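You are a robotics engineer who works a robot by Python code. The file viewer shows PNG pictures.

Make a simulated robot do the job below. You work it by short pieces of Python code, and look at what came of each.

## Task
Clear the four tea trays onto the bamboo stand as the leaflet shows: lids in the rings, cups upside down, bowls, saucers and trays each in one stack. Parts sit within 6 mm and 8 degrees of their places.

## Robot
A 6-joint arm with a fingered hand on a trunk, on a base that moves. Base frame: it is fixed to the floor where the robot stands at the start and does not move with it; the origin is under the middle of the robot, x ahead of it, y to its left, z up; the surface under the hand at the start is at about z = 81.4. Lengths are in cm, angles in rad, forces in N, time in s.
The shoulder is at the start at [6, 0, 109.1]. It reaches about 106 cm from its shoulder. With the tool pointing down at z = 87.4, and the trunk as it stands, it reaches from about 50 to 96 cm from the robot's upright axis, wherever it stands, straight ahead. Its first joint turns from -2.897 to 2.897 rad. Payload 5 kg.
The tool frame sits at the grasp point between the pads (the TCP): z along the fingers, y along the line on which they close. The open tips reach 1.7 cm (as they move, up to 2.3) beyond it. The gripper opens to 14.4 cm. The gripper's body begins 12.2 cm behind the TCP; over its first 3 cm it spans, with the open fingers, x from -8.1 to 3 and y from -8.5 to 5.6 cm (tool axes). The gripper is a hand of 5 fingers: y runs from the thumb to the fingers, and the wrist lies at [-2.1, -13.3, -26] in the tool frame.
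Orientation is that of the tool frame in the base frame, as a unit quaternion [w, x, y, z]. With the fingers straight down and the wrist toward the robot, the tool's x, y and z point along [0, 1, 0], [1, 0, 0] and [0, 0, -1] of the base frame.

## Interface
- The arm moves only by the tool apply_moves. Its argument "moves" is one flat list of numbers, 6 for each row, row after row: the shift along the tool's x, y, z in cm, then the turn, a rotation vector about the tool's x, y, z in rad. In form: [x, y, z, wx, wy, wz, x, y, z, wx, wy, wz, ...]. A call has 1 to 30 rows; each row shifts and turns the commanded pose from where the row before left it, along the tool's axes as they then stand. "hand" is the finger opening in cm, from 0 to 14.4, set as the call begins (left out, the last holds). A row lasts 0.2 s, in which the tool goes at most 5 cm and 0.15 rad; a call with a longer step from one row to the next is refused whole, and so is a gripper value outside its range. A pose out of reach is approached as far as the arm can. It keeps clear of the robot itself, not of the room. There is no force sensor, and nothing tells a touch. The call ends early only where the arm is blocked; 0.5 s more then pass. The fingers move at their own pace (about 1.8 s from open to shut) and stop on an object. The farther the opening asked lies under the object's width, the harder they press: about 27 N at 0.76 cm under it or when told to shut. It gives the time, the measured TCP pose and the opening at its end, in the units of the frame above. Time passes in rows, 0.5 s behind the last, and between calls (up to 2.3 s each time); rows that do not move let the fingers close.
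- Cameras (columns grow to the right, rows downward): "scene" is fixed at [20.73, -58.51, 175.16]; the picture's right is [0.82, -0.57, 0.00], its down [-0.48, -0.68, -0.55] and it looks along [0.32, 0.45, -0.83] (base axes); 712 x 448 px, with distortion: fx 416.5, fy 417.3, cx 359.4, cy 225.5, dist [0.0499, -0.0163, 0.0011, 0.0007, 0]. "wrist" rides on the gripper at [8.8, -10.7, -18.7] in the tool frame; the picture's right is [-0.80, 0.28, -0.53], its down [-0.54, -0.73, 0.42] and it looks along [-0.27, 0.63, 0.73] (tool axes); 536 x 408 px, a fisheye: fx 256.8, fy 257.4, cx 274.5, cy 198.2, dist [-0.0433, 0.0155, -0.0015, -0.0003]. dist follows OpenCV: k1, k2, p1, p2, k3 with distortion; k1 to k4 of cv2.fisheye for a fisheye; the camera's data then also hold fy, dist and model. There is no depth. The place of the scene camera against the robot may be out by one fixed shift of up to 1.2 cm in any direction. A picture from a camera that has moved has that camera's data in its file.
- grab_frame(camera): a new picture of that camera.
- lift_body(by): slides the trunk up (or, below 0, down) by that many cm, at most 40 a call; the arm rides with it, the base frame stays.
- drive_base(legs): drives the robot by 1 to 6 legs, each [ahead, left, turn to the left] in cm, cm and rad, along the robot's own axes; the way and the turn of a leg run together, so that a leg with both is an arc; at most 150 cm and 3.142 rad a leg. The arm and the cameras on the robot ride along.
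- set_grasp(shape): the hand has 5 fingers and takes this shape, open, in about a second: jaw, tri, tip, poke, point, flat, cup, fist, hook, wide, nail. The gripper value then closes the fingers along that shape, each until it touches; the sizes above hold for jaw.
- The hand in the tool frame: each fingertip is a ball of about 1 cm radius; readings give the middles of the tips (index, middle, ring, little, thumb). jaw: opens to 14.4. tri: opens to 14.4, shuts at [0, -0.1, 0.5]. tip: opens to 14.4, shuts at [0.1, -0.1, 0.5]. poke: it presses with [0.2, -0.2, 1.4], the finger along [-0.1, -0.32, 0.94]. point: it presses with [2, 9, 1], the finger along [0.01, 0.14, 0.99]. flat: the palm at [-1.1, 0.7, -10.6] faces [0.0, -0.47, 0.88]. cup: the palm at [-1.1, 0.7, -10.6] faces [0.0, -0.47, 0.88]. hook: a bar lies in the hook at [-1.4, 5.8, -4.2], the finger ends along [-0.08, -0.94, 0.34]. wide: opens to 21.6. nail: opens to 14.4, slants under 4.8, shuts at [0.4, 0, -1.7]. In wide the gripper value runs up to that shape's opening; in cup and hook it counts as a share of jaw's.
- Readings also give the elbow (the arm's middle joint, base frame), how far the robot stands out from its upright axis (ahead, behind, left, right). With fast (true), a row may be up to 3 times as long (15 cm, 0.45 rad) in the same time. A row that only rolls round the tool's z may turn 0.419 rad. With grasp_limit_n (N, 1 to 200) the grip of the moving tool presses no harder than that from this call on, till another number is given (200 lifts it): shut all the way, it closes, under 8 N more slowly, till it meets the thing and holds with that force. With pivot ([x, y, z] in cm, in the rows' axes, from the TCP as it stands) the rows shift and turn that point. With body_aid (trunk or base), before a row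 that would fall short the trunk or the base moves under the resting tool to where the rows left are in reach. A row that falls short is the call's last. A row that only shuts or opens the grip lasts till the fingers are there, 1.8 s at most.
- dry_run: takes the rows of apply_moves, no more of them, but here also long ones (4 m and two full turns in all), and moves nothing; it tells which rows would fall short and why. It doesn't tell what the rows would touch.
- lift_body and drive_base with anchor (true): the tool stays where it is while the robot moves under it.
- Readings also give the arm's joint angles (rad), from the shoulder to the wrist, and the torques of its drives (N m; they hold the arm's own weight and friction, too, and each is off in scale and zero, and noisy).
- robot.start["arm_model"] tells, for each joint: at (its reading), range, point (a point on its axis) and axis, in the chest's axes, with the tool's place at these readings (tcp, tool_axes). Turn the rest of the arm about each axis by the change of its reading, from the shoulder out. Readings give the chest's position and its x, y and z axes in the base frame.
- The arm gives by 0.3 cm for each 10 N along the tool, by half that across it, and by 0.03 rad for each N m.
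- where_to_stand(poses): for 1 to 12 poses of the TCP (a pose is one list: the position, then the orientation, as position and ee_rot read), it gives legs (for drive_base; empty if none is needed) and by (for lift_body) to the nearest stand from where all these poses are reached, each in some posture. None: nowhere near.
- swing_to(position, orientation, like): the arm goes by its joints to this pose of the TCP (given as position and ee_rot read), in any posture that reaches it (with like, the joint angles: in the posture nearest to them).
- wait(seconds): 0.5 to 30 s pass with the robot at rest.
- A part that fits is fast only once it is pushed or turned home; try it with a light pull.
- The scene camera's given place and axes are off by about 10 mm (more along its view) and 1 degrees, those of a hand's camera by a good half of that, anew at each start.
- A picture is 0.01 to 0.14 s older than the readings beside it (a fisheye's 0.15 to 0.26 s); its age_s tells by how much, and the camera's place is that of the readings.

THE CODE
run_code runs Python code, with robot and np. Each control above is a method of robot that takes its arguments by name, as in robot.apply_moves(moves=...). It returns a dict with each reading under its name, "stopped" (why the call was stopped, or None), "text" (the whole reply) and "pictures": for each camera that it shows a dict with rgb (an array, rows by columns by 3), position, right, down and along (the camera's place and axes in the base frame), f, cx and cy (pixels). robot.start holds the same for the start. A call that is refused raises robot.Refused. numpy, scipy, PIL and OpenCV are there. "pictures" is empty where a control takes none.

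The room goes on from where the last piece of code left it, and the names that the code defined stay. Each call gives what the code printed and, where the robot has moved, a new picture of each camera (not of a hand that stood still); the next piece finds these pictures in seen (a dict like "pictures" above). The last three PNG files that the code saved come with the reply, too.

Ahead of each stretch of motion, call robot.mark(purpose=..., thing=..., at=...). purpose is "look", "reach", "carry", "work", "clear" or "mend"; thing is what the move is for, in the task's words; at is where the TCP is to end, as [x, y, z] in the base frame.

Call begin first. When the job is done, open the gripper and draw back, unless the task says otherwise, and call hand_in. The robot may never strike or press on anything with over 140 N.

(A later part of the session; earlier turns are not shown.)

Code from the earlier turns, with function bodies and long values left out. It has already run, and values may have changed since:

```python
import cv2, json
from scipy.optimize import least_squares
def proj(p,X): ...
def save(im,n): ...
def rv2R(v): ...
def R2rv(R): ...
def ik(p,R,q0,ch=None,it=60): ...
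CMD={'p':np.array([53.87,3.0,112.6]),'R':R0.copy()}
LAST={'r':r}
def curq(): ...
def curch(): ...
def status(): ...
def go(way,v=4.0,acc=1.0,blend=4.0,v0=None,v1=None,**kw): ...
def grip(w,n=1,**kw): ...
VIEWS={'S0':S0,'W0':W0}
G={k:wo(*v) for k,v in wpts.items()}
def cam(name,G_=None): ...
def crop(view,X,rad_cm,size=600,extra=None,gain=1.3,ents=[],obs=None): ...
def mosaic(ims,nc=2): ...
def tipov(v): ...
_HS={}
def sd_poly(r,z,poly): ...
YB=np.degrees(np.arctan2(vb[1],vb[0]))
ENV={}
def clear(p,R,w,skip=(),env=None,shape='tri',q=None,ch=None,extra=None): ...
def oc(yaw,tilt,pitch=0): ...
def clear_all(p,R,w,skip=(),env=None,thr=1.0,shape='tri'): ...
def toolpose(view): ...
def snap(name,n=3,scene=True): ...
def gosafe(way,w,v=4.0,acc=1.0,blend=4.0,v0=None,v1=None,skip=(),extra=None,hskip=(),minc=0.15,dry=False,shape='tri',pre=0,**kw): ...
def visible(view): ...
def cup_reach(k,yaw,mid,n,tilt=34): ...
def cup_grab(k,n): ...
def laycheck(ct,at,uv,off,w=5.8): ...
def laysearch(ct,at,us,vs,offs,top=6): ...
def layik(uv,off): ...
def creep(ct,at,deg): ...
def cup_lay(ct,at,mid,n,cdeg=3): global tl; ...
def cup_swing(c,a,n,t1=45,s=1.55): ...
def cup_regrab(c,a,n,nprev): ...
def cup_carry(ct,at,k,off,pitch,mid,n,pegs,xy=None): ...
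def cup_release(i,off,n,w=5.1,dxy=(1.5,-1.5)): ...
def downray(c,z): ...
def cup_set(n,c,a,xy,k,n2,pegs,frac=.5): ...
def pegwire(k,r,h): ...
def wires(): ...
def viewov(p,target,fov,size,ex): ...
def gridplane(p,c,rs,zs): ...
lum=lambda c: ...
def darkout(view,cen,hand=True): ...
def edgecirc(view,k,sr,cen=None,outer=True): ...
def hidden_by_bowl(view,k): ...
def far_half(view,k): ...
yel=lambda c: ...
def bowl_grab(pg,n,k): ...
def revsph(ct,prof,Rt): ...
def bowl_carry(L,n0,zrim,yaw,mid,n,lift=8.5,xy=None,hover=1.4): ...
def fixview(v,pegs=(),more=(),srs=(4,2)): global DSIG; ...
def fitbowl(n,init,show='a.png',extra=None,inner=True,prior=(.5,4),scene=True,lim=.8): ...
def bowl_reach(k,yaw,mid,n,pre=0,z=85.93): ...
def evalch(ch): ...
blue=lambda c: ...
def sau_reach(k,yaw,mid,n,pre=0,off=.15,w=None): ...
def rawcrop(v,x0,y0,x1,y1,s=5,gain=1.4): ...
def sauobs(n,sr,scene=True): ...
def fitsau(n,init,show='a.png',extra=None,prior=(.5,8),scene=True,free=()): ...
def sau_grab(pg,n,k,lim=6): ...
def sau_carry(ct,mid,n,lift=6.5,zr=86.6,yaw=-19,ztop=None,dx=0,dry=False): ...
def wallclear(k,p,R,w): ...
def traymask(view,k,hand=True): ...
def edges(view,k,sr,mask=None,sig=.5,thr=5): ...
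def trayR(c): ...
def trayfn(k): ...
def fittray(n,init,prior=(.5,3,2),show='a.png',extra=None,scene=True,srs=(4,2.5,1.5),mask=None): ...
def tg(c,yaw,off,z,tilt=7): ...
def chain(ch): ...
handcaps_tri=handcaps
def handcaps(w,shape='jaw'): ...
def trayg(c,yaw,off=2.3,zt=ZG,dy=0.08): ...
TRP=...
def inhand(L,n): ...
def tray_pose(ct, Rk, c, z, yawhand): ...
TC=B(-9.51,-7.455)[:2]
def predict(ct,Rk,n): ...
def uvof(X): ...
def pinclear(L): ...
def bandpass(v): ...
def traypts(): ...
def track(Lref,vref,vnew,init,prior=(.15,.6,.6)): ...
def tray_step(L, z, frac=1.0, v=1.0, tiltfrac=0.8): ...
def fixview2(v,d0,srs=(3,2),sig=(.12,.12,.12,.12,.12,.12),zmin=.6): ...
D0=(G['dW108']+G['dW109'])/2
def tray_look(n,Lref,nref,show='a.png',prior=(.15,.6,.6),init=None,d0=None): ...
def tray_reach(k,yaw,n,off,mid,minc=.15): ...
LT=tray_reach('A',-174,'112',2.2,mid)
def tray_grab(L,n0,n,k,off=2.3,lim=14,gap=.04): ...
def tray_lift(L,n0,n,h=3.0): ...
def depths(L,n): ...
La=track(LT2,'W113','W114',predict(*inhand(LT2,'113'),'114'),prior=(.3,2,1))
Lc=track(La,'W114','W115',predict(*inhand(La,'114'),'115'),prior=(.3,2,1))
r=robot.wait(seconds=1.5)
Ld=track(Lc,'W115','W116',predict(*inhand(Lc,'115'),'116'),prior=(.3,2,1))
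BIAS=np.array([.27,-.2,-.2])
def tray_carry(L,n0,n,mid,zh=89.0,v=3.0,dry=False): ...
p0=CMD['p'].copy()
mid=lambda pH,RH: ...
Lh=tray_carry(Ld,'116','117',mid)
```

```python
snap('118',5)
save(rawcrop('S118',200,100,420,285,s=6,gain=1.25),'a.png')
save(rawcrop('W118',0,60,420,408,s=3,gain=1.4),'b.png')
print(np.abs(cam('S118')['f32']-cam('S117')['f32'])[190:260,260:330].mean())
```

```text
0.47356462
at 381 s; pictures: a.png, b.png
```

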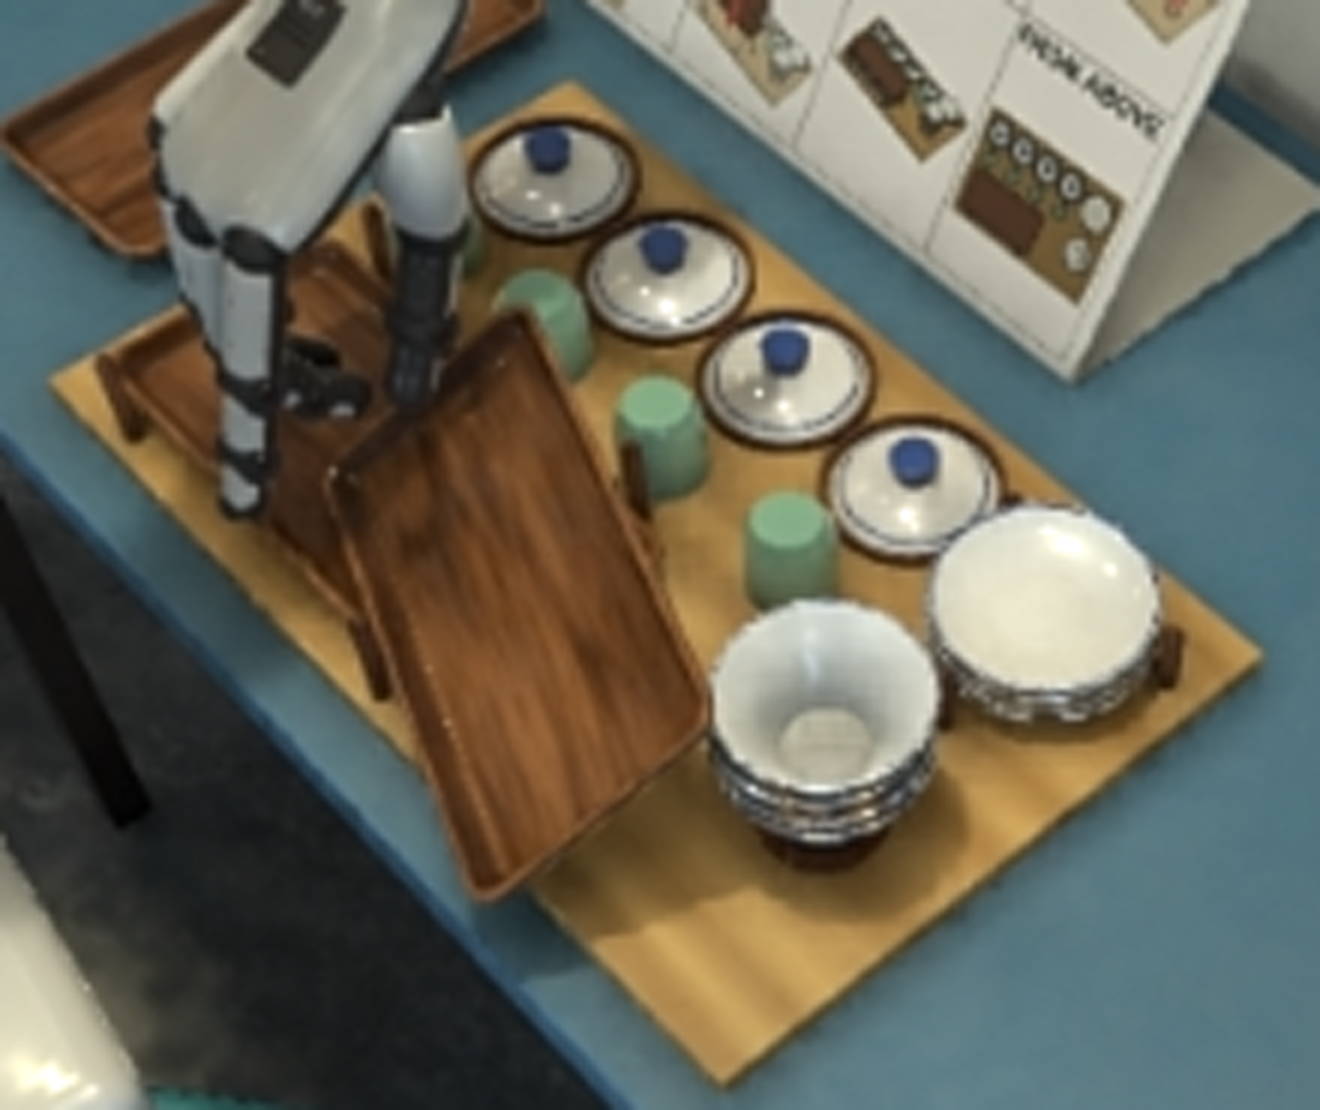

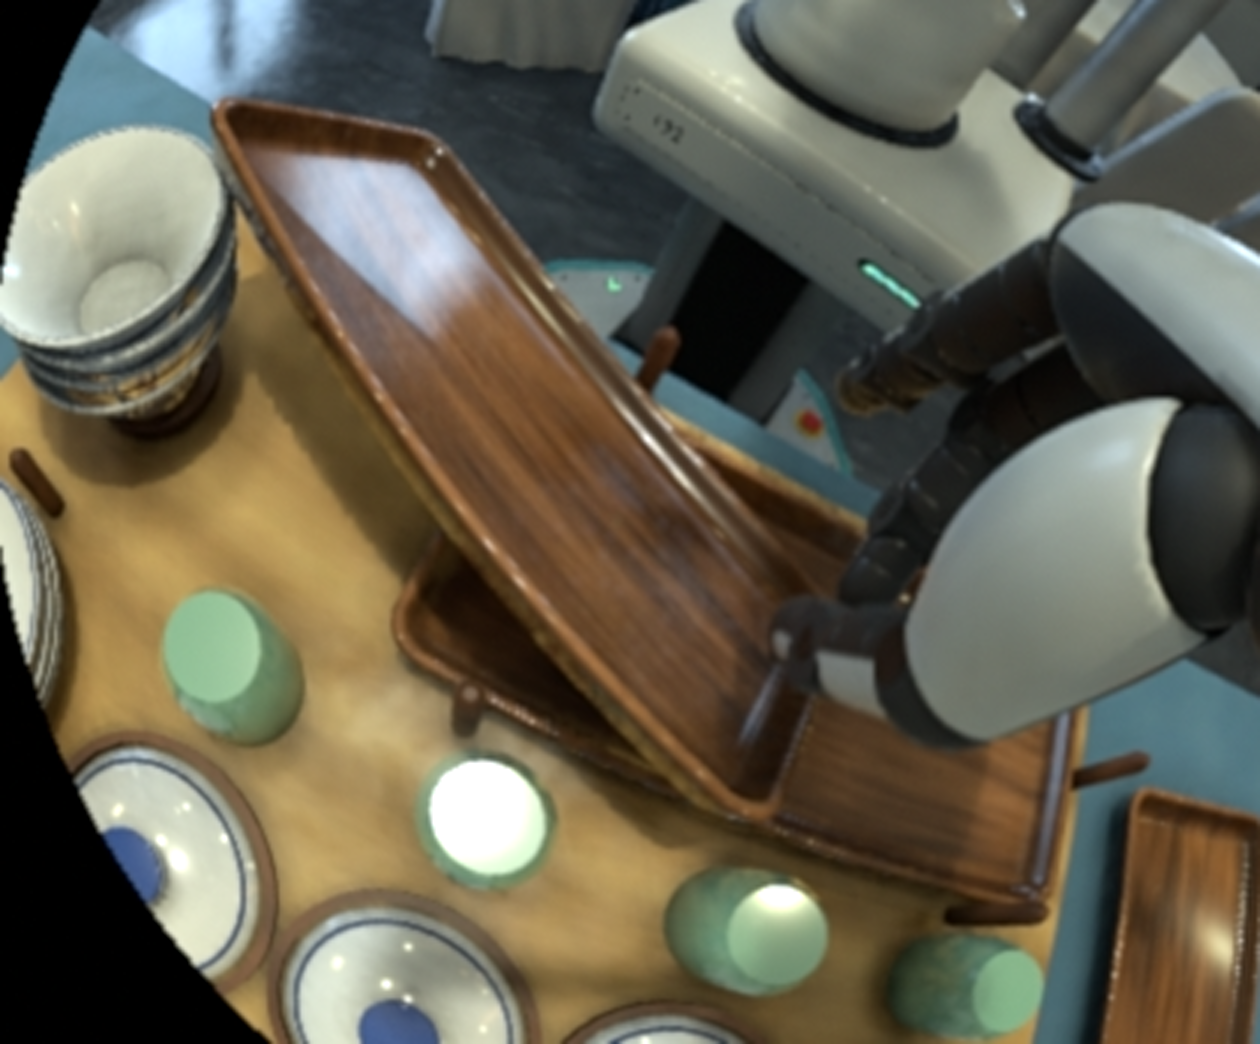

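```python
G['dW118']=G['dW117'].copy()
cp=lambda sx,sy:np.array([sx*(13.78-.46),sy*(6.66-.46),0])
# tray axes: x toward the right end (-y), y toward the far side (+x)
obsP=[('S118',cp(-1,1),(287,151.7)),('S118',cp(-1,-1),(254.7,180.3)),('S118',cp(1,-1),(280,249.2)),('S118',cp(1,1),(318.3,220)),
      ('W118',cp(1,1),(72.5,94.5)),('W118',cp(1,-1),(145.5,104)),('W118',cp(-1,1),(254,333))]
def res(x): return np.concatenate([proj(cam(v),x[:3]+trayR(x)@P)[0]-uv for v,P,uv in obsP])
s=least_squares(res,[42,6,87,-15,-15,-95]); LF=s.x; print(LF,s.fun.round(1))
LFt=track(LT,'W112','W118',LF,prior=(.3,1.5,1.5))
G['ht']=LF.copy(); Rk=trayR(LF); print('axes',Rk.T)
for n,(sx,sy) in dict(farleft=(-1,1),nearleft=(-1,-1),nearright=(1,-1),farright=(1,1)).items(): X=LF[:3]+Rk@cp(sx,sy); print(n,X,'uv',uvof(X),'bottom',LF[:3]+Rk@np.array([sx*12.6,sy*5.5,-1.62]))
for i in (2,3,4): print('T',i,'top in tray axes',Rk.T@(np.r_[G['T%d'%i][:2],86.9]-LF[:3]))
save(mosaic([crop('W118',LF[:3],17,680,[],ents=['ht'],gain=1.4),crop('S118',LF[:3],17,680,[],ents=['ht'],gain=1.2)]),'a.png')
d=np.abs(cam('S118')['f32']-cam('S112')['f32']).mean(2); d2=np.abs(cam('S118')['f32']-cam('S111')['f32']).mean(2)
im=np.clip(d2*6,0,255).astype(np.uint8)[100:285,200:420]; save(np.dstack([cv2.resize(im,None,fx=5,fy=5,interpolation=cv2.INTER_NEAREST)]*3),'b.png')
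```

```text
[  43.79    5.62   87.4   -12.74  -29.72 -100.17] [-1.3 -0.5 -1.4 -0.5 -0.8  0.8 -0.8 -1.3 -0.5 -0.3 -0.3  0.7 -0.9  0.1]
track W112 W118 [  43.82    5.49   87.28  -12.34  -31.36 -100.71] change [ 0.03 -0.12 -0.12  0.4  -1.64 -0.54] ncc 0.34 4103
axes [[-0.21 -0.97  0.12]
 [ 0.85 -0.12  0.52]
 [-0.49  0.21  0.84]]
farleft [51.82 17.82 89.03] uv [-7.55  0.06] bottom [51.87 16.86 87.38]
nearleft [41.33 19.27 82.57] uv [-10.41 -10.13] bottom [42.57 18.15 81.65]
nearright [35.77 -6.59 85.78] uv [ 14.45 -19.14] bottom [37.31 -6.31 84.69]
farright [46.26 -8.04 92.24] uv [17.31 -8.95] bottom [46.61 -7.6  90.42]
T 2 top in tray axes [-6.02  6.81 -3.94]
T 3 top in tray axes [ 0.62  1.78 -1.78]
T 4 top in tray axes [-1.02 -5.27  2.8 ]
at 381 s; pictures: a.png, b.png
```

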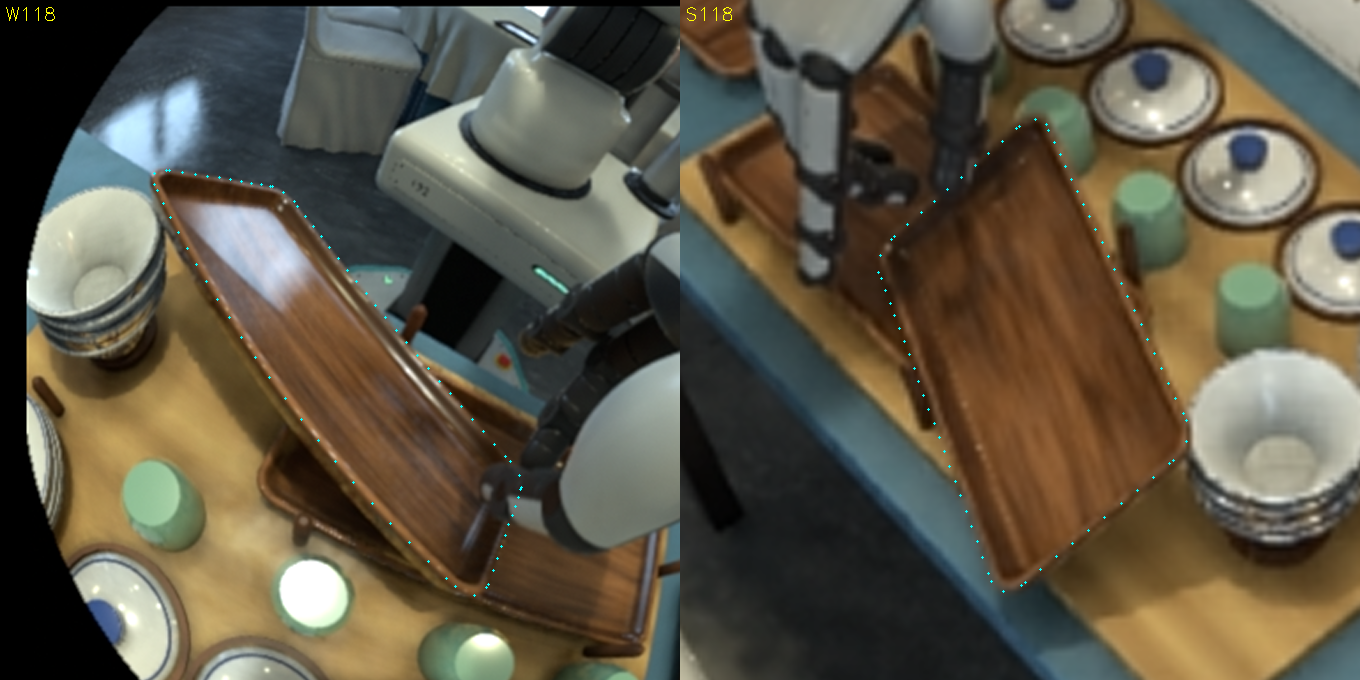

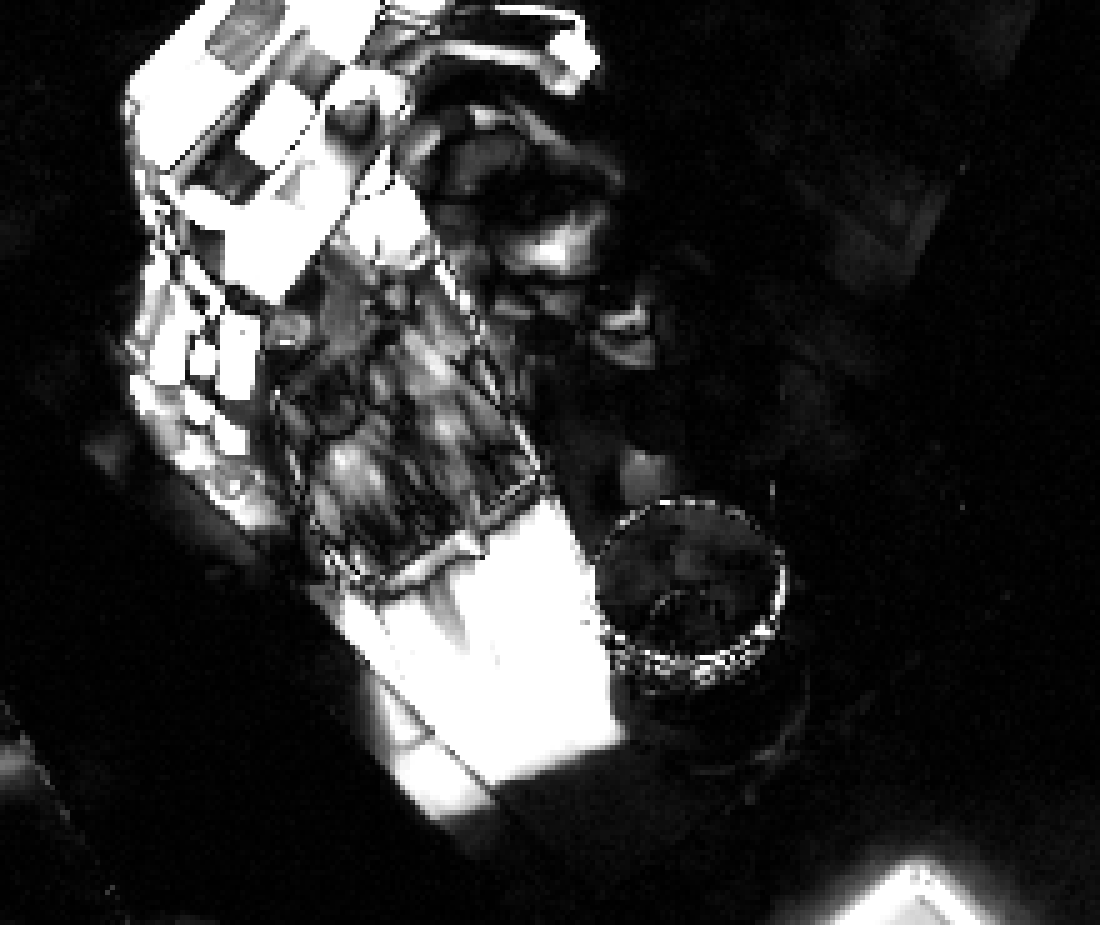

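```python
LF2=fittray('118',LF,prior=(.3,1.5,1.5),srs=(3,2,1.5))
handcaps_jaw=handcaps
def use(shape):
    global handcaps
    handcaps=handcaps_tri if shape=='tri' else handcaps_jaw; _HS.clear()
def stray6(L):
    R=trayR(L); c=L[:3].copy()
    def f(X):
        l=(X-c)@R; d=np.abs(l[:,:2])-[13.78-1.55,6.66-1.55]
        o=np.linalg.norm(np.maximum(d,0),axis=1)+np.minimum(d.max(1),0)-1.55
        return sd_poly(o,l[:,2]+1.63,[(-9,0),(-.9,0),(0,1.4),(0,1.75),(-.5,1.75),(-1.25,.5),(-9,.5)])
    return f
ENV['yA']=stray6(LF2)
TIPS3=np.array([[1.25,7.5,.58],[-1.22,7.5,.56],[0,-7.4,.43]])
def grasp6(L,off,di,dm,dt,skew=0):
    # tool pose for given depths (index, middle, thumb) under the rim edge; thumb toward the tray's +y
    def f(x):
        R=oc(-90+skew,x[0],x[1]); return x[2]+(TIPS3@R.T)[:,2]+[di,dm,dt]
    t,pi,z=least_squares(f,[0,0,0]).x; Rr=oc(-90+skew,t,pi); th=Rr@TIPS3[2]; mid=Rr@np.array([0,-.03,.5])
    pl=np.array([off-th[0],-mid[1],z]); Rk=trayR(L)
    return L[:3]+Rk@pl,Rk@Rr,(t,pi,z)
use('tri')
for off in (1.7,1.9,2.1,2.3):
    p,R,x=grasp6(LF2,off,.2,.55,.55); q,e,_=ik(p,R,curq(),curch())
    pT,RT,_=grasp6(np.r_[TC,84.15,0,0,YB-90],off,.2,.55,.55)
    print(off,np.round(x,2),p,'q',q,'%.3f'%e,clear_all(p,R,14.4,thr=1.3),clear_all(p,R,12.9,thr=.8,skip=('yA',)))
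    print('    at stack',clear_all(pT,RT,14.1,thr=1,skip=('yA',)),clear_all(pT,RT,12.9,thr=1,skip=('yA',)))
```

```text
S118 22 rms 0.49; 
tray [  44.01    5.56   87.42  -13.35  -29.71 -100.75] [0.06 0.19 0.27 1.29 0.64 0.24] in tool [10.68  1.49  3.03] long axis in tool [0.94 0.35 0.  ] normal in tool [-0.19  0.5  -0.84] [('S118', 22)]
1.7 [ 8.61 -1.2   0.03] [43.62  3.99 87.64] q [-0.28 -0.03  2.32 -0.53  1.27  3.  ] 0.490 [(0.27, 'board', 'middle'), (0.57, 'yA', 'index'), (0.61, 'T4', 'middle'), (0.89, 'ts1', 'middle')] [(0.26, 'ts1', 'middle'), (0.38, 'T4', 'middle'), (0.65, 'board', 'middle')]
    at stack [(0.02, 'cup2', 'thumb'), (0.49, 'ts1', 'middle')] [(-0.07, 'ts1', 'thumb'), (0.28, 'cup2', 'thumb')]
1.9 [ 8.61 -1.2   0.03] [43.58  3.8  87.66] q [-0.27 -0.03  2.33 -0.53  1.27  3.  ] 0.486 [(0.3, 'board', 'middle'), (0.57, 'yA', 'index'), (0.8, 'T4', 'middle'), (0.96, 'ts1', 'middle')] [(0.33, 'ts1', 'middle'), (0.56, 'T4', 'middle'), (0.67, 'board', 'middle')]
    at stack [(0.18, 'cup2', 'thumb'), (0.49, 'ts1', 'middle')] [(-0.07, 'ts1', 'thumb'), (0.43, 'cup2', 'thumb')]
2.1 [ 8.61 -1.2   0.03] [43.53  3.6  87.69] q [-0.27 -0.03  2.33 -0.53  1.27  3.  ] 0.481 [(0.33, 'board', 'middle'), (0.57, 'yA', 'index'), (0.98, 'T4', 'middle'), (1.03, 'ts1', 'middle')] [(0.4, 'ts1', 'middle'), (0.7, 'board', 'middle'), (0.75, 'T4', 'middle')]
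    at stack [(0.35, 'cup2', 'thumb'), (0.49, 'ts1', 'middle')] [(-0.07, 'ts1', 'thumb'), (0.58, 'cup2', 'thumb')]
2.3 [ 8.61 -1.2   0.03] [43.49  3.41 87.71] q [-0.26 -0.04  2.33 -0.54  1.27  3.  ] 0.477 [(0.36, 'board', 'middle'), (0.57, 'yA', 'index'), (1.1, 'ts1', 'middle'), (1.17, 'T4', 'middle')] [(0.48, 'ts1', 'middle'), (0.72, 'board', 'middle')]
    at stack [(0.49, 'ts1', 'middle'), (0.52, 'cup2', 'thumb')] [(-0.07, 'ts1', 'thumb'), (0.74, 'cup2', 'thumb')]
at 381 s; pictures: a.png
```

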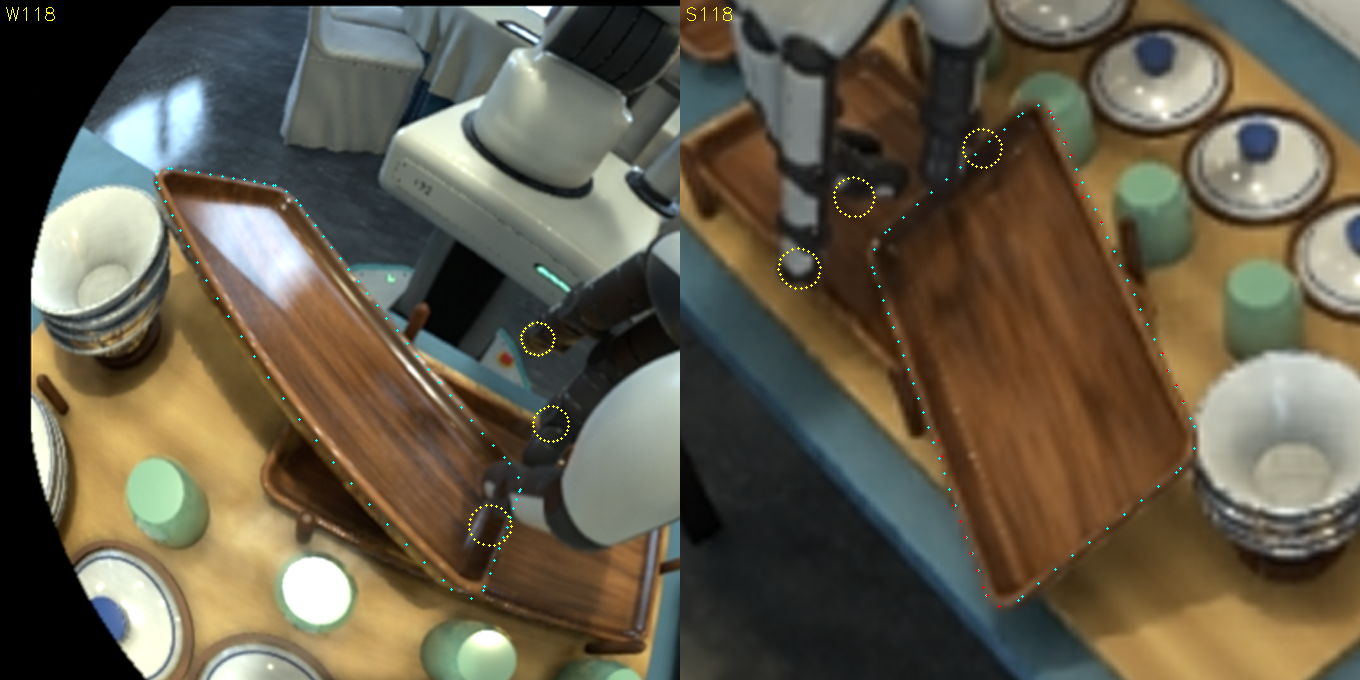

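```python
LFm=(LF+LF2)/2; ENV['yA']=stray6(LFm)
OFA=2.1
pG,RG,_=grasp6(LFm,OFA,.2,.55,.55); pP=pG+trayR(LFm)[:,2]*4
pT,RT,_=grasp6(np.r_[TC,84.15,0,0,YB-90],OFA,.2,.55,.55)
pL,RL,_=grasp6(np.r_[G['yL'][:2],81.73,0,0,G['yL'][2]],1.4,.25,.55,.5)
print('L yaw',np.degrees(np.arctan2(RL[1,1],RL[0,1])))
res=[]
for x in (-3,0,3):
  for y in (10,15,20,25,30):
    for z in (88,94,99,104):
        ch=np.array([x,y,z],float); Q=[]; E=0
        for p,R,q0 in ((pG,RG,[0,0,2.2,-.5,1.3,2.6]),(pP,RG,[0,0,2.2,-.5,1.3,2.6]),(pT,RT,[0,.4,1.8,-.6,2,2.5]),(pT+[0,0,9],RT,[0,.4,1.8,-.6,2,2.5]),(pL,RL,[-.7,.6,1.5,-1.2,1.9,1.5]),(pL+[0,0,9],RL,[-.7,.6,1.5,-1.2,1.9,1.5])):
            q,e,_=ik(p,R,np.array(q0,float),ch,40); Q.append(q); E=max(E,e)
        Q=np.array(Q)
        if E<1e-3:
            m=[2.56-Q[:,2].max(),2.45-Q[:,4].max(),3.0-Q[:,5].max(),Q[:,1].min()+.45]; res.append((round(min(m),2),x,y,z,np.round(m,2)))
for r in sorted(res,key=lambda r:-r[0])[:16]: print(r)
```

```text
L yaw -79.30353185982317
(np.float64(0.19), 3, 30, 99, array([0.35, 0.3 , 0.19, 0.3 ]))
(np.float64(0.17), 0, 30, 99, array([0.43, 0.26, 0.17, 0.38]))
(np.float64(0.16), -3, 30, 99, array([0.51, 0.21, 0.16, 0.46]))
(np.float64(0.11), 3, 30, 94, array([0.44, 0.11, 0.29, 0.26]))
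(np.float64(0.09), 3, 25, 99, array([0.3 , 0.26, 0.09, 0.25]))
(np.float64(0.09), 3, 30, 104, array([0.29, 0.46, 0.09, 0.37]))
(np.float64(0.08), 0, 30, 104, array([0.37, 0.42, 0.08, 0.45]))
(np.float64(0.07), -3, 25, 99, array([0.46, 0.18, 0.07, 0.41]))
(np.float64(0.07), -3, 30, 104, array([0.45, 0.37, 0.07, 0.52]))
(np.float64(0.07), 0, 25, 99, array([0.38, 0.23, 0.07, 0.33]))
(np.float64(0.07), 0, 30, 94, array([0.51, 0.07, 0.26, 0.33]))
(np.float64(0.07), 3, 25, 94, array([0.39, 0.07, 0.19, 0.2 ]))
(np.float64(0.03), 0, 25, 94, array([0.46, 0.03, 0.17, 0.28]))
(np.float64(0.03), 3, 20, 94, array([0.35, 0.03, 0.08, 0.16]))
(np.float64(0.02), -3, 30, 94, array([0.59, 0.02, 0.25, 0.41]))
(np.float64(-0.01), 0, 20, 94, array([ 0.43, -0.01,  0.07,  0.25]))
at 381 s; pictures: none, as the robot has not moved
```

```python
nrm=trayR(LFm)[:,2]
RM=rv2R(nrm*np.radians(26))@RG; pM=pG+nrm*8.5+[1.5,2.5,0]
use('jaw')
robot.mark(purpose='mend',thing='tea tray',at=pG.tolist())
way=[(CMD['p']+[0,0,4.5],None,2),(pM,RM)]
ps,Q=gosafe(way,0.5,v=3.5,acc=.8,dry=True)
print([clear(p,R,13)[0:3] for p,R in ps])
use('tri'); print(clear_all(pM,RM,14.4,thr=5))
for ch in ([3,10,104],[2.5,20,104],[2,30,104],[2,30,98]): print(ik(pM,RM,Q[-1],np.array(ch,float))[:2])
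```

```text
rows 11 err 0.284 min|q5| 1.65 dq [0.03 0.08 0.09 0.04 0.1  0.1 ] margin [2.29 1.35 0.28 2.02 0.74 0.  ] qend [-0.57 -0.12  2.29 -0.84  1.65  3.  ]
clear [2.55, 3.49, 5.12, 5.87, 6.19, 6.52, 6.3, 5.69, 5.4, 5.28, 5.25] (2.55, 'yA', 'thumb')
would fall short: row 7, 8, 9, 10 (row 7: joint 6 at its end (1 is at the shoulder); short by 0.4 cm and 0.035 rad; another posture of the arm reaches the last pose; with body_aid the robot looks for a place from which the rows are in reach)
fingertips at the last pose, as now bent (base frame): [[34.5, 4.6, 91.8], [40.4, 9.1, 93.6], [38.3, 10.8, 92.1], [37.0, 13.2, 92.3], [41.6, 8.0, 95.0]]
[(-1.24, 'yA', 'thumb'), (-0.47, 'yA', 'thumb'), (1.49, 'yA', 'thumb'), (2.75, 'yA', 'thumb'), (3.49, 'yA', 'thumb'), (4.26, 'yA', 'thumb'), (4.75, 'T4', 'middle'), (4.23, 'T4', 'middle'), (4.06, 'T4', 'middle'), (4.07, 'T4', 'middle'), (4.1, 'T4', 'middle')]
[(4.52, 'T4', 'middle')]
(array([-0.42, -0.2 ,  2.37, -0.88,  1.59,  3.  ]), np.float64(0.18154432862801187))
(array([-0.11, -0.26,  2.42, -0.93,  1.46,  2.99]), np.float64(3.661413772040445e-08))
(array([ 0.21, -0.23,  2.39, -0.94,  1.28,  2.81]), np.float64(1.2227264041176134e-07))
(array([ 0.21, -0.31,  2.3 , -0.97,  1.46,  2.64]), np.float64(1.4714522426492062e-07))
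at 382 s; pictures: scene, wrist
```

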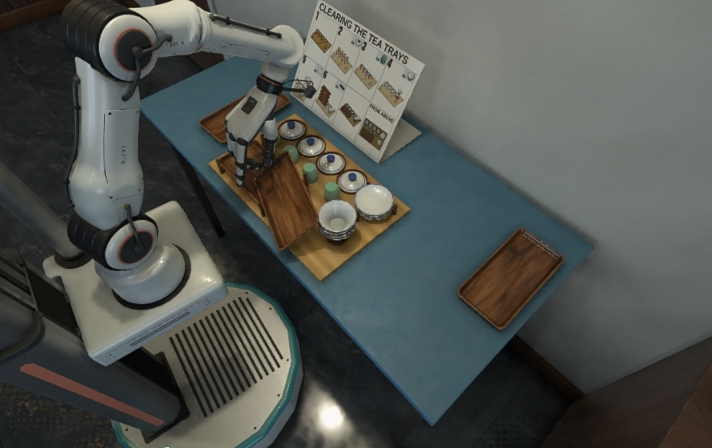

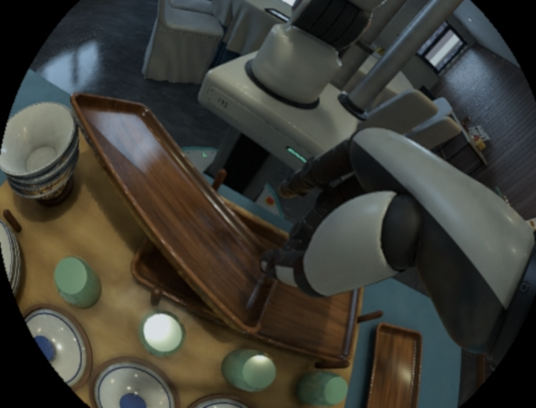

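```python
use('jaw')
RM=rv2R(R2rv(RG@CMD['R'].T)*.2)@CMD['R']; pM=CMD['p']+[-.8,-2,6.3]
way=[(CMD['p']+[0,0,3.5],None,2),(pM,RM)]
ps,Q=gosafe(way,0.5,v=3,acc=.8,dry=True)
use('tri'); print(clear_all(pM,RM,14.4,thr=5))
for ch in ([3,10,104],[2.5,20,104],[2,30,104],[2,30,98]): print(ik(pM,RM,Q[-1],np.array(ch,float))[:2])
use('jaw'); gosafe(way,0.5,v=3,acc=.8)
r=robot.set_grasp(shape='tri'); LAST['r']=r; use('tri'); status()
r=robot.drive_base(legs=[[-1,26,0]],anchor=True); LAST['r']=r; print(r['stopped']); status()
r=robot.lift_body(by=-6,anchor=True); LAST['r']=r; print(r['stopped']); status()
snap('119',4); fixview2('W119',D0,sig=(.2,.2,.2,.2,.2,.2),srs=(4,2))
print(np.abs(cam('S119')['f32']-cam('S118')['f32'])[200:250,275:315].mean())
```

```text
rows 6 err 0.000 min|q5| 2.02 dq [0.   0.07 0.04 0.02 0.04 0.05] margin [2.48 1.65 0.71 2.2  0.76 0.2 ] qend [-0.37  0.22  1.85 -0.66  2.06  2.8 ]
clear [2.53, 3.42, 5.05, 6.01, 6.54, 6.79] (2.53, 'yA', 'thumb')
[(4.47, 'yA', 'thumb')]
(array([-0.25,  0.17,  1.92, -0.72,  2.04,  2.71]), np.float64(1.4257687047677483e-08))
(array([-0.04,  0.15,  1.95, -0.82,  2.  ,  2.54]), np.float64(6.0806058961666165e-06))
(array([ 0.17,  0.18,  1.91, -0.91,  1.96,  2.38]), np.float64(7.188819162322865e-07))
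(array([ 0.17,  0.12,  1.83, -1.03,  2.16,  2.23]), np.float64(1.1530151480908357e-06))
rows 6 err 0.000 min|q5| 2.02 dq [0.   0.07 0.04 0.02 0.04 0.05] margin [2.48 1.65 0.71 2.2  0.76 0.2 ] qend [-0.37  0.22  1.85 -0.66  2.06  2.8 ]
clear [2.53, 3.42, 5.05, 6.01, 6.54, 6.79] (2.53, 'yA', 'thumb')
t 385.6 pos [43.82 14.37 95.38] err [ 0.17 -0.03  0.12] roterr deg [ 0.38  0.08 -0.19] open 0.3 stopped None ch [2.89, 4.02, 104.05]
  tips [[0.74, 1.58, 0.61], [-1.57, 0.53, 0.47], [-3.9, 0.72, 0.06], [-6.11, 0.92, -1.77], [-0.03, -1.43, 0.4]] q [-0.365, 0.216, 0.0, 1.852, -0.66, 2.068, 2.789] tau [1.48, -15.06, -0.39, -8.65, 0.13, 2.0, -0.15]
t 386.5 pos [43.82 14.38 95.38] err [ 0.17 -0.02  0.12] roterr deg [ 0.38  0.25 -0.12] open 13.75 stopped None ch [2.88, 4.02, 104.05]
  tips [[1.12, 7.82, 0.6], [-1.27, 7.62, 0.75], [-3.51, -1.19, -7.66], [-5.1, -1.29, -8.42], [0.12, -7.76, 0.52]] q [-0.363, 0.218, 0.0, 1.85, -0.66, 2.07, 2.787] tau [1.06, -16.02, -0.79, -8.15, 0.12, 1.9, -0.06]
None
t 392.2 pos [43.67 14.05 95.57] err [ 0.02 -0.35  0.31] roterr deg [ 0.38  0.25 -0.12] open 13.56 stopped None ch [1.9, 29.56, 103.99]
  tips [[1.2, 7.95, 0.62], [-1.2, 8.27, 0.64], [-3.45, -0.97, -7.94], [-5.2, -1.17, -8.72], [0.07, -8.21, 0.36]] q [0.178, 0.18, 0.0, 1.899, -0.911, 1.976, 2.368] tau [1.33, -15.22, -1.22, -8.84, -0.77, 0.88, -0.02]
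None
t 393.8 pos [43.52 14.04 95.49] err [-0.13 -0.36  0.23] roterr deg [ 0.38  0.25 -0.12] open 13.56 stopped None ch [1.86, 29.54, 97.98]
  tips [[1.2, 7.95, 0.62], [-1.2, 8.27, 0.64], [-3.45, -0.97, -7.94], [-5.2, -1.17, -8.72], [0.07, -8.21, 0.36]] q [0.178, 0.122, 0.0, 1.815, -1.033, 2.183, 2.213] tau [0.43, -14.14, -1.18, -8.91, -0.69, 0.67, -0.13]
W119 [ 0.05 -0.13  0.11 -0.11  0.16 -0.08] tool shift [-0.17  0.06  0.  ] rms 0.38 [('C2C3', 5), ('C3C4', 9), ('C4C1', 11), ('L2', 13), ('L3', 27), ('L4', 38)]
2.720875
at 394 s; pictures: scene, wrist
```

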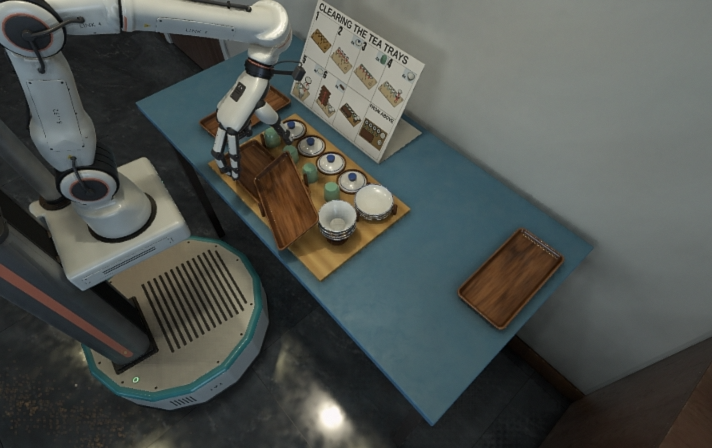

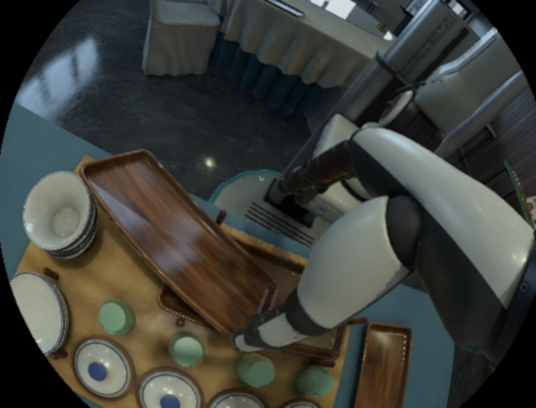

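```python
CMD['p']=CMD['p']+[-.05,-.3,.2]
pG,RG,_=grasp6(LFm,OFA,.2,.55,.55); nrm=trayR(LFm)[:,2]
robot.mark(purpose='mend',thing='tea tray',at=pG.tolist())
way=[(pG+nrm*7.0,RG,2.5),(pG+nrm*3.5,RG)]
gosafe(way,14.4,v=3.2,acc=.7,hand=14.4,minc=1.0)
snap('120',4); ob=fixview2('W120',G['dW119'],sig=(.15,.15,.15,.15,.15,.15),srs=(3,2))
Lt=track(LT,'W112','W120',LFm,prior=(.4,2,2))
Le=fittray('120',Lt,prior=(.3,1.5,1.5),srs=(3,2,1.5))
```

```text
rows 11 err 0.000 min|q5| 1.39 dq [0.05 0.06 0.06 0.05 0.12 0.08] margin [2.44 1.28 0.4  1.83 0.68 0.25] qend [ 0.42 -0.12  2.17 -0.68  1.39  2.75]
clear [4.65, 4.68, 4.73, 4.81, 4.92, 4.46, 3.8, 3.29, 2.38, 1.96, 1.78] (1.78, 'T4', 'middle')
t 397.8 pos [41.73  4.37 90.53] err [ 0.01 -0.01 -0.1 ] roterr deg [ 0.57  0.19 -0.07] open 13.56 stopped None ch [1.83, 29.53, 97.98]
  tips [[1.2, 7.95, 0.62], [-1.2, 8.27, 0.64], [-3.45, -0.97, -7.94], [-5.2, -1.17, -8.72], [0.07, -8.21, 0.36]] q [0.431, -0.117, 0.0, 2.161, -0.674, 1.4, 2.738] tau [0.64, -9.6, -1.18, -10.69, -0.71, -0.06, -0.18]
W120 [ 0.02 -0.15  0.12 -0.03  0.18  0.02] tool shift [-0.17  0.06 -0.08] rms 0.53 [('C1C2', 2), ('C2C3', 9), ('C3C4', 7), ('C4C1', 10), ('L3', 27), ('L4', 31)]
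track W112 W120 [  43.97    5.54   87.54  -11.88  -30.23 -100.86] change [ 0.06 -0.05  0.13  1.16 -0.52 -0.4 ] ncc 0.73 4103
S120 19 rms 0.41; W120 44 rms 0.28; 
tray [  43.96    5.53   87.48  -11.96  -30.2  -100.86] [0.01 0.04 0.04 0.49 0.34 0.08] in tool [-2.44 -0.44  3.1 ] long axis in tool [0.99 0.   0.16] normal in tool [ 0.16  0.03 -0.99] [('W120', 44), ('S120', 19)]
at 399 s; pictures: scene, wrist, a.png
```

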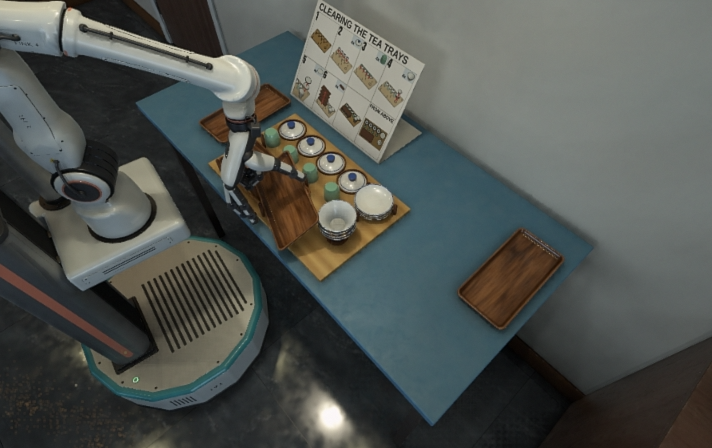

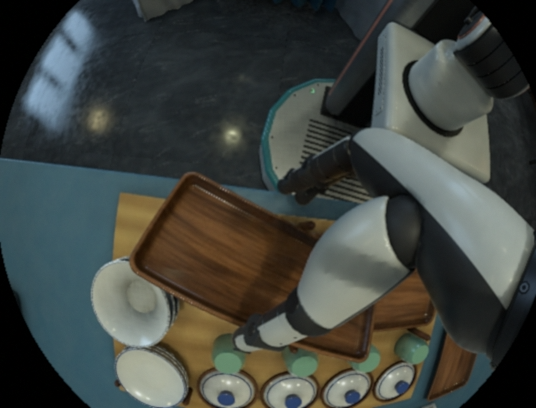

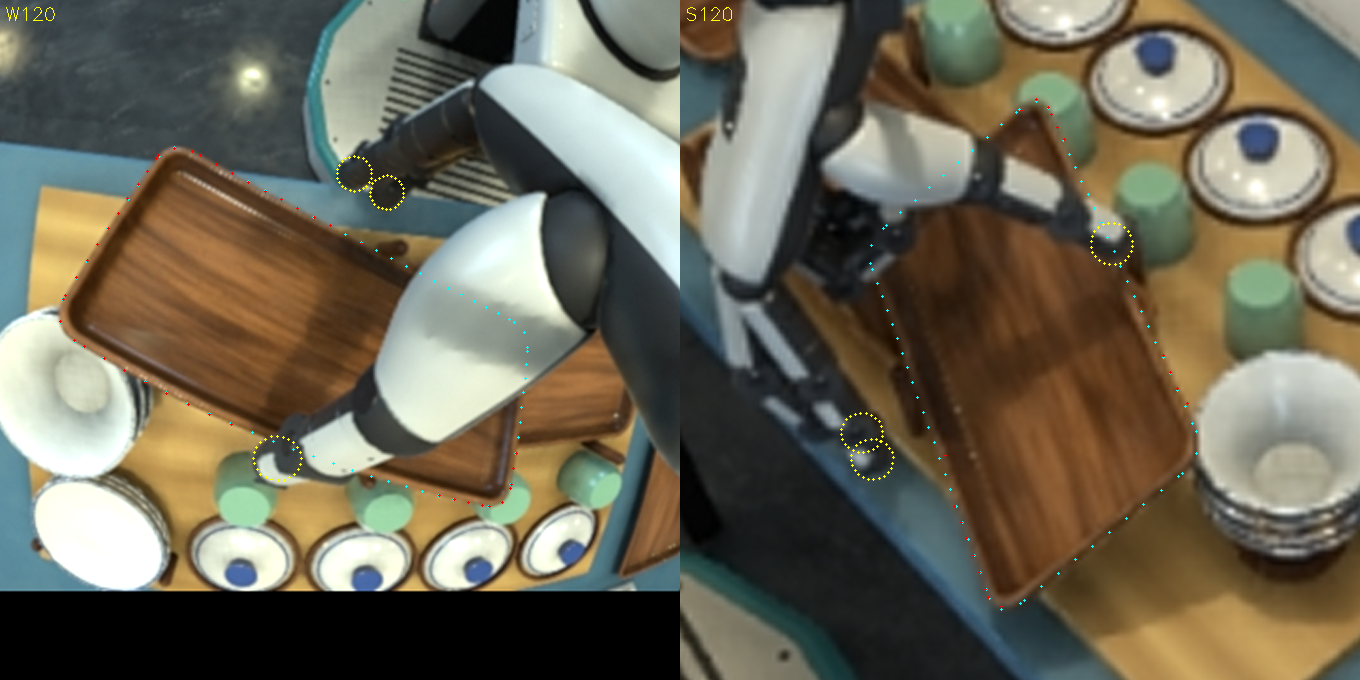

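```python
LA=(Lt+Le)/2; ENV['yA']=stray6(LA)
pG,RG,_=grasp6(LA,OFA,.22,.57,.55); print(clear_all(pG,RG,14.4,thr=1.2))
pt,Rt=toolpose('W120'); d=pG-pt; dR=R2rv(RG@Rt.T); print(d,np.degrees(dR))
pn=CMD['p']+d; Rn=rv2R(dR*.8)@CMD['R']; nrm=trayR(LA)[:,2]
go([(pn+nrm*2.0,Rn,.6),(pn,Rn)],v=1.3,acc=.5)
snap('121',4); fixview2('W121',G['dW120'],sig=(.1,.1,.1,.1,.1,.1),srs=(3,2))
Lt2=track(LA,'W120','W121',LA,prior=(.3,1,1)); Le2=fittray('121',Lt2,prior=(.3,1,1),srs=(2.5,1.5))
def depths(L,n):
    pt,Rt=toolpose('W'+n); st=VIEWS['W'+n]['state']; tp=np.array(st['fingertips'])[[0,1,4] if st['shape']=='tri' else [0,1,2,4]]; l=(pt+tp@Rt.T-L[:3])@trayR(L)
    nom=(pt+TIPS3@Rt.T-L[:3])@trayR(L)
    return 'depth',-l[:,2],'nominal',-nom[:,2],'out',np.abs(l[:,1])-6.66,'along',l[:,0]
print(depths(Lt2,'121')); print(depths(Le2,'121'))
```

```text
[(0.34, 'board', 'middle'), (0.57, 'yA', 'index'), (0.95, 'T4', 'middle'), (1.02, 'ts1', 'middle')]
[ 1.95 -0.83 -2.7 ] [ 0.52 -0.82  0.17]
rows 5 err 0.000 min|q5| 1.30 dq [0.01 0.03 0.01 0.01 0.03 0.02] margin [2.43 1.35 0.4  2.19 1.46 0.21] qend [ 0.43 -0.04  2.15 -0.65  1.3   2.79]
t 401.8 pos [43.75  3.57 87.72] err [ 0.08  0.02 -0.21] roterr deg [ 0.14  0.14 -0.43] open 13.56 stopped None ch [1.84, 29.52, 97.98]
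  tips [[1.2, 7.95, 0.62], [-1.2, 8.27, 0.64], [-3.45, -0.97, -7.94], [-5.2, -1.17, -8.72], [0.07, -8.21, 0.36]] q [0.433, -0.031, 0.0, 2.143, -0.644, 1.306, 2.791] tau [1.56, -12.1, -0.62, -9.76, -0.58, 0.02, -0.2]
W121 [ 0.05 -0.2   0.11  0.03  0.19 -0.06] tool shift [-0.25  0.08 -0.07] rms 0.48 [('C1C2', 3), ('C2C3', 8), ('C3C4', 4), ('C4C1', 6), ('L3', 28), ('L4', 31)]
track W120 W121 [  43.91    5.54   87.5   -11.93  -30.21 -100.87] change [-0.05  0.01 -0.01 -0.01  0.   -0.01] ncc 0.93 4110
S121 18 rms 0.43; W121 42 rms 0.33; 
tray [  43.92    5.53   87.47  -12.1   -30.29 -100.92] [0.02 0.04 0.03 0.49 0.35 0.08] in tool [-1.94  0.01 -0.3 ] long axis in tool [0.99 0.   0.16] normal in tool [ 0.16  0.02 -0.99] [('W121', 42), ('S121', 18)]
('depth', array([0.28, 0.67, 0.54]), 'nominal', array([0.24, 0.61, 0.6 ]), 'out', array([1.29, 1.62, 1.55]), 'along', array([3.25, 0.89, 2.09]))
('depth', array([0.24, 0.63, 0.53]), 'nominal', array([0.2 , 0.57, 0.59]), 'out', array([1.28, 1.61, 1.56]), 'along', array([3.25, 0.89, 2.08]))
at 402 s; pictures: scene, wrist, a.png
```

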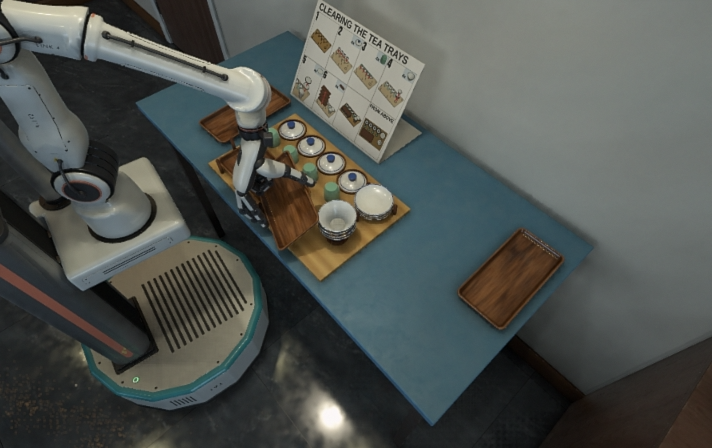

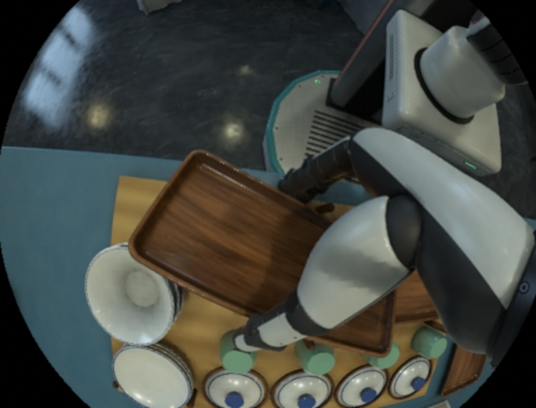

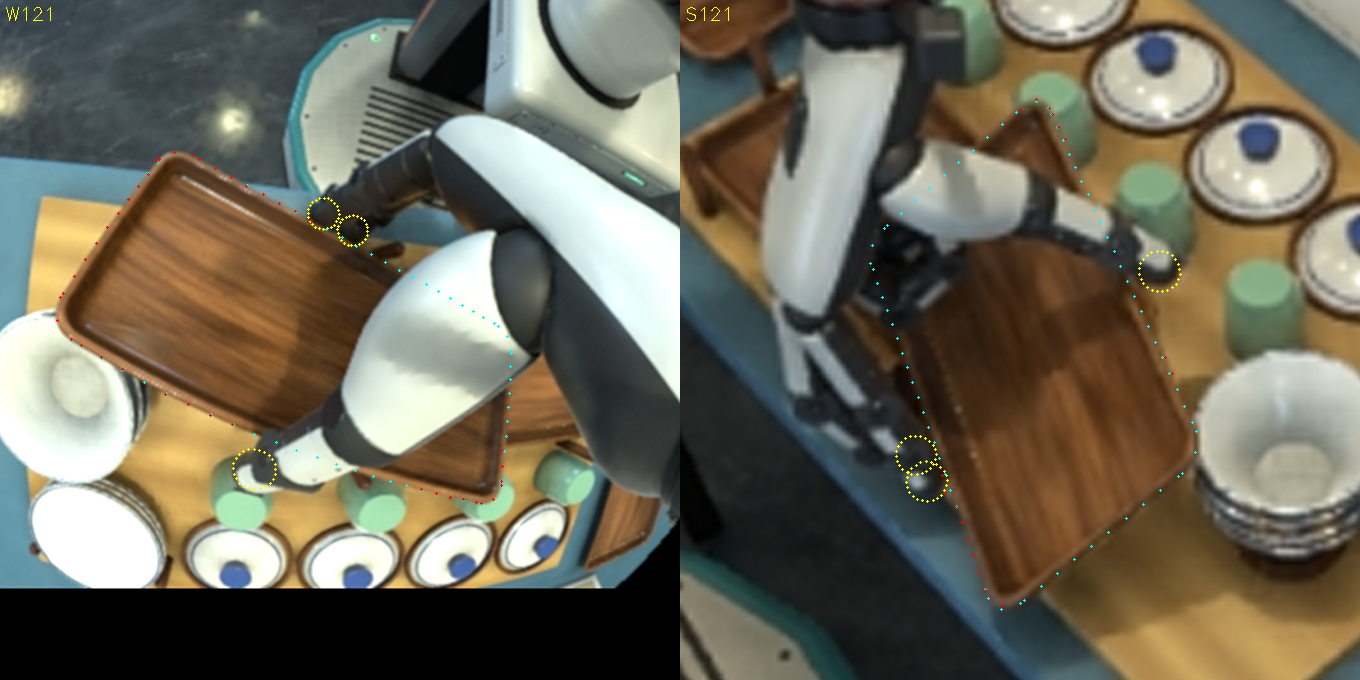

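```python
grip(0.0,4,grasp_limit_n=18)
snap('122',3); G['dW122']=G['dW121'].copy()
Lg=track(Lt2,'W121','W122',Lt2,prior=(.3,2,2)); print(depths(Lg,'122')); G['ht']=Lg.copy()
save(mosaic([crop(v,Lg[:3],16,680,tipov(v),ents=['ht'],gain=1.3) for v in ('W122','S122')]),'a.png')
```

```text
t 405.8 pos [43.69  3.44 87.83] err [ 0.02 -0.11 -0.1 ] roterr deg [ 0.21  0.05 -0.4 ] open 12.82 stopped None ch [1.85, 29.52, 97.97]
  tips [[1.26, 7.65, 0.57], [-1.19, 7.41, 0.6], [-3.49, -1.02, -8.58], [-5.1, -0.92, -9.54], [0.18, -7.28, 0.41]] q [0.433, -0.031, 0.0, 2.143, -0.642, 1.302, 2.793] tau [1.53, -10.94, -1.13, -8.38, -0.48, 0.9, -0.16]
track W121 W122 [  43.81    5.49   87.51  -11.42  -30.32 -100.81] change [-0.11 -0.05  0.01  0.51 -0.11  0.06] ncc 0.98 4089
('depth', array([0.21, 0.66, 0.53]), 'nominal', array([0.23, 0.62, 0.59]), 'out', array([0.89, 0.66, 0.72]), 'along', array([3.37, 0.96, 2.25]))
at 406 s; pictures: scene, wrist, a.png
```

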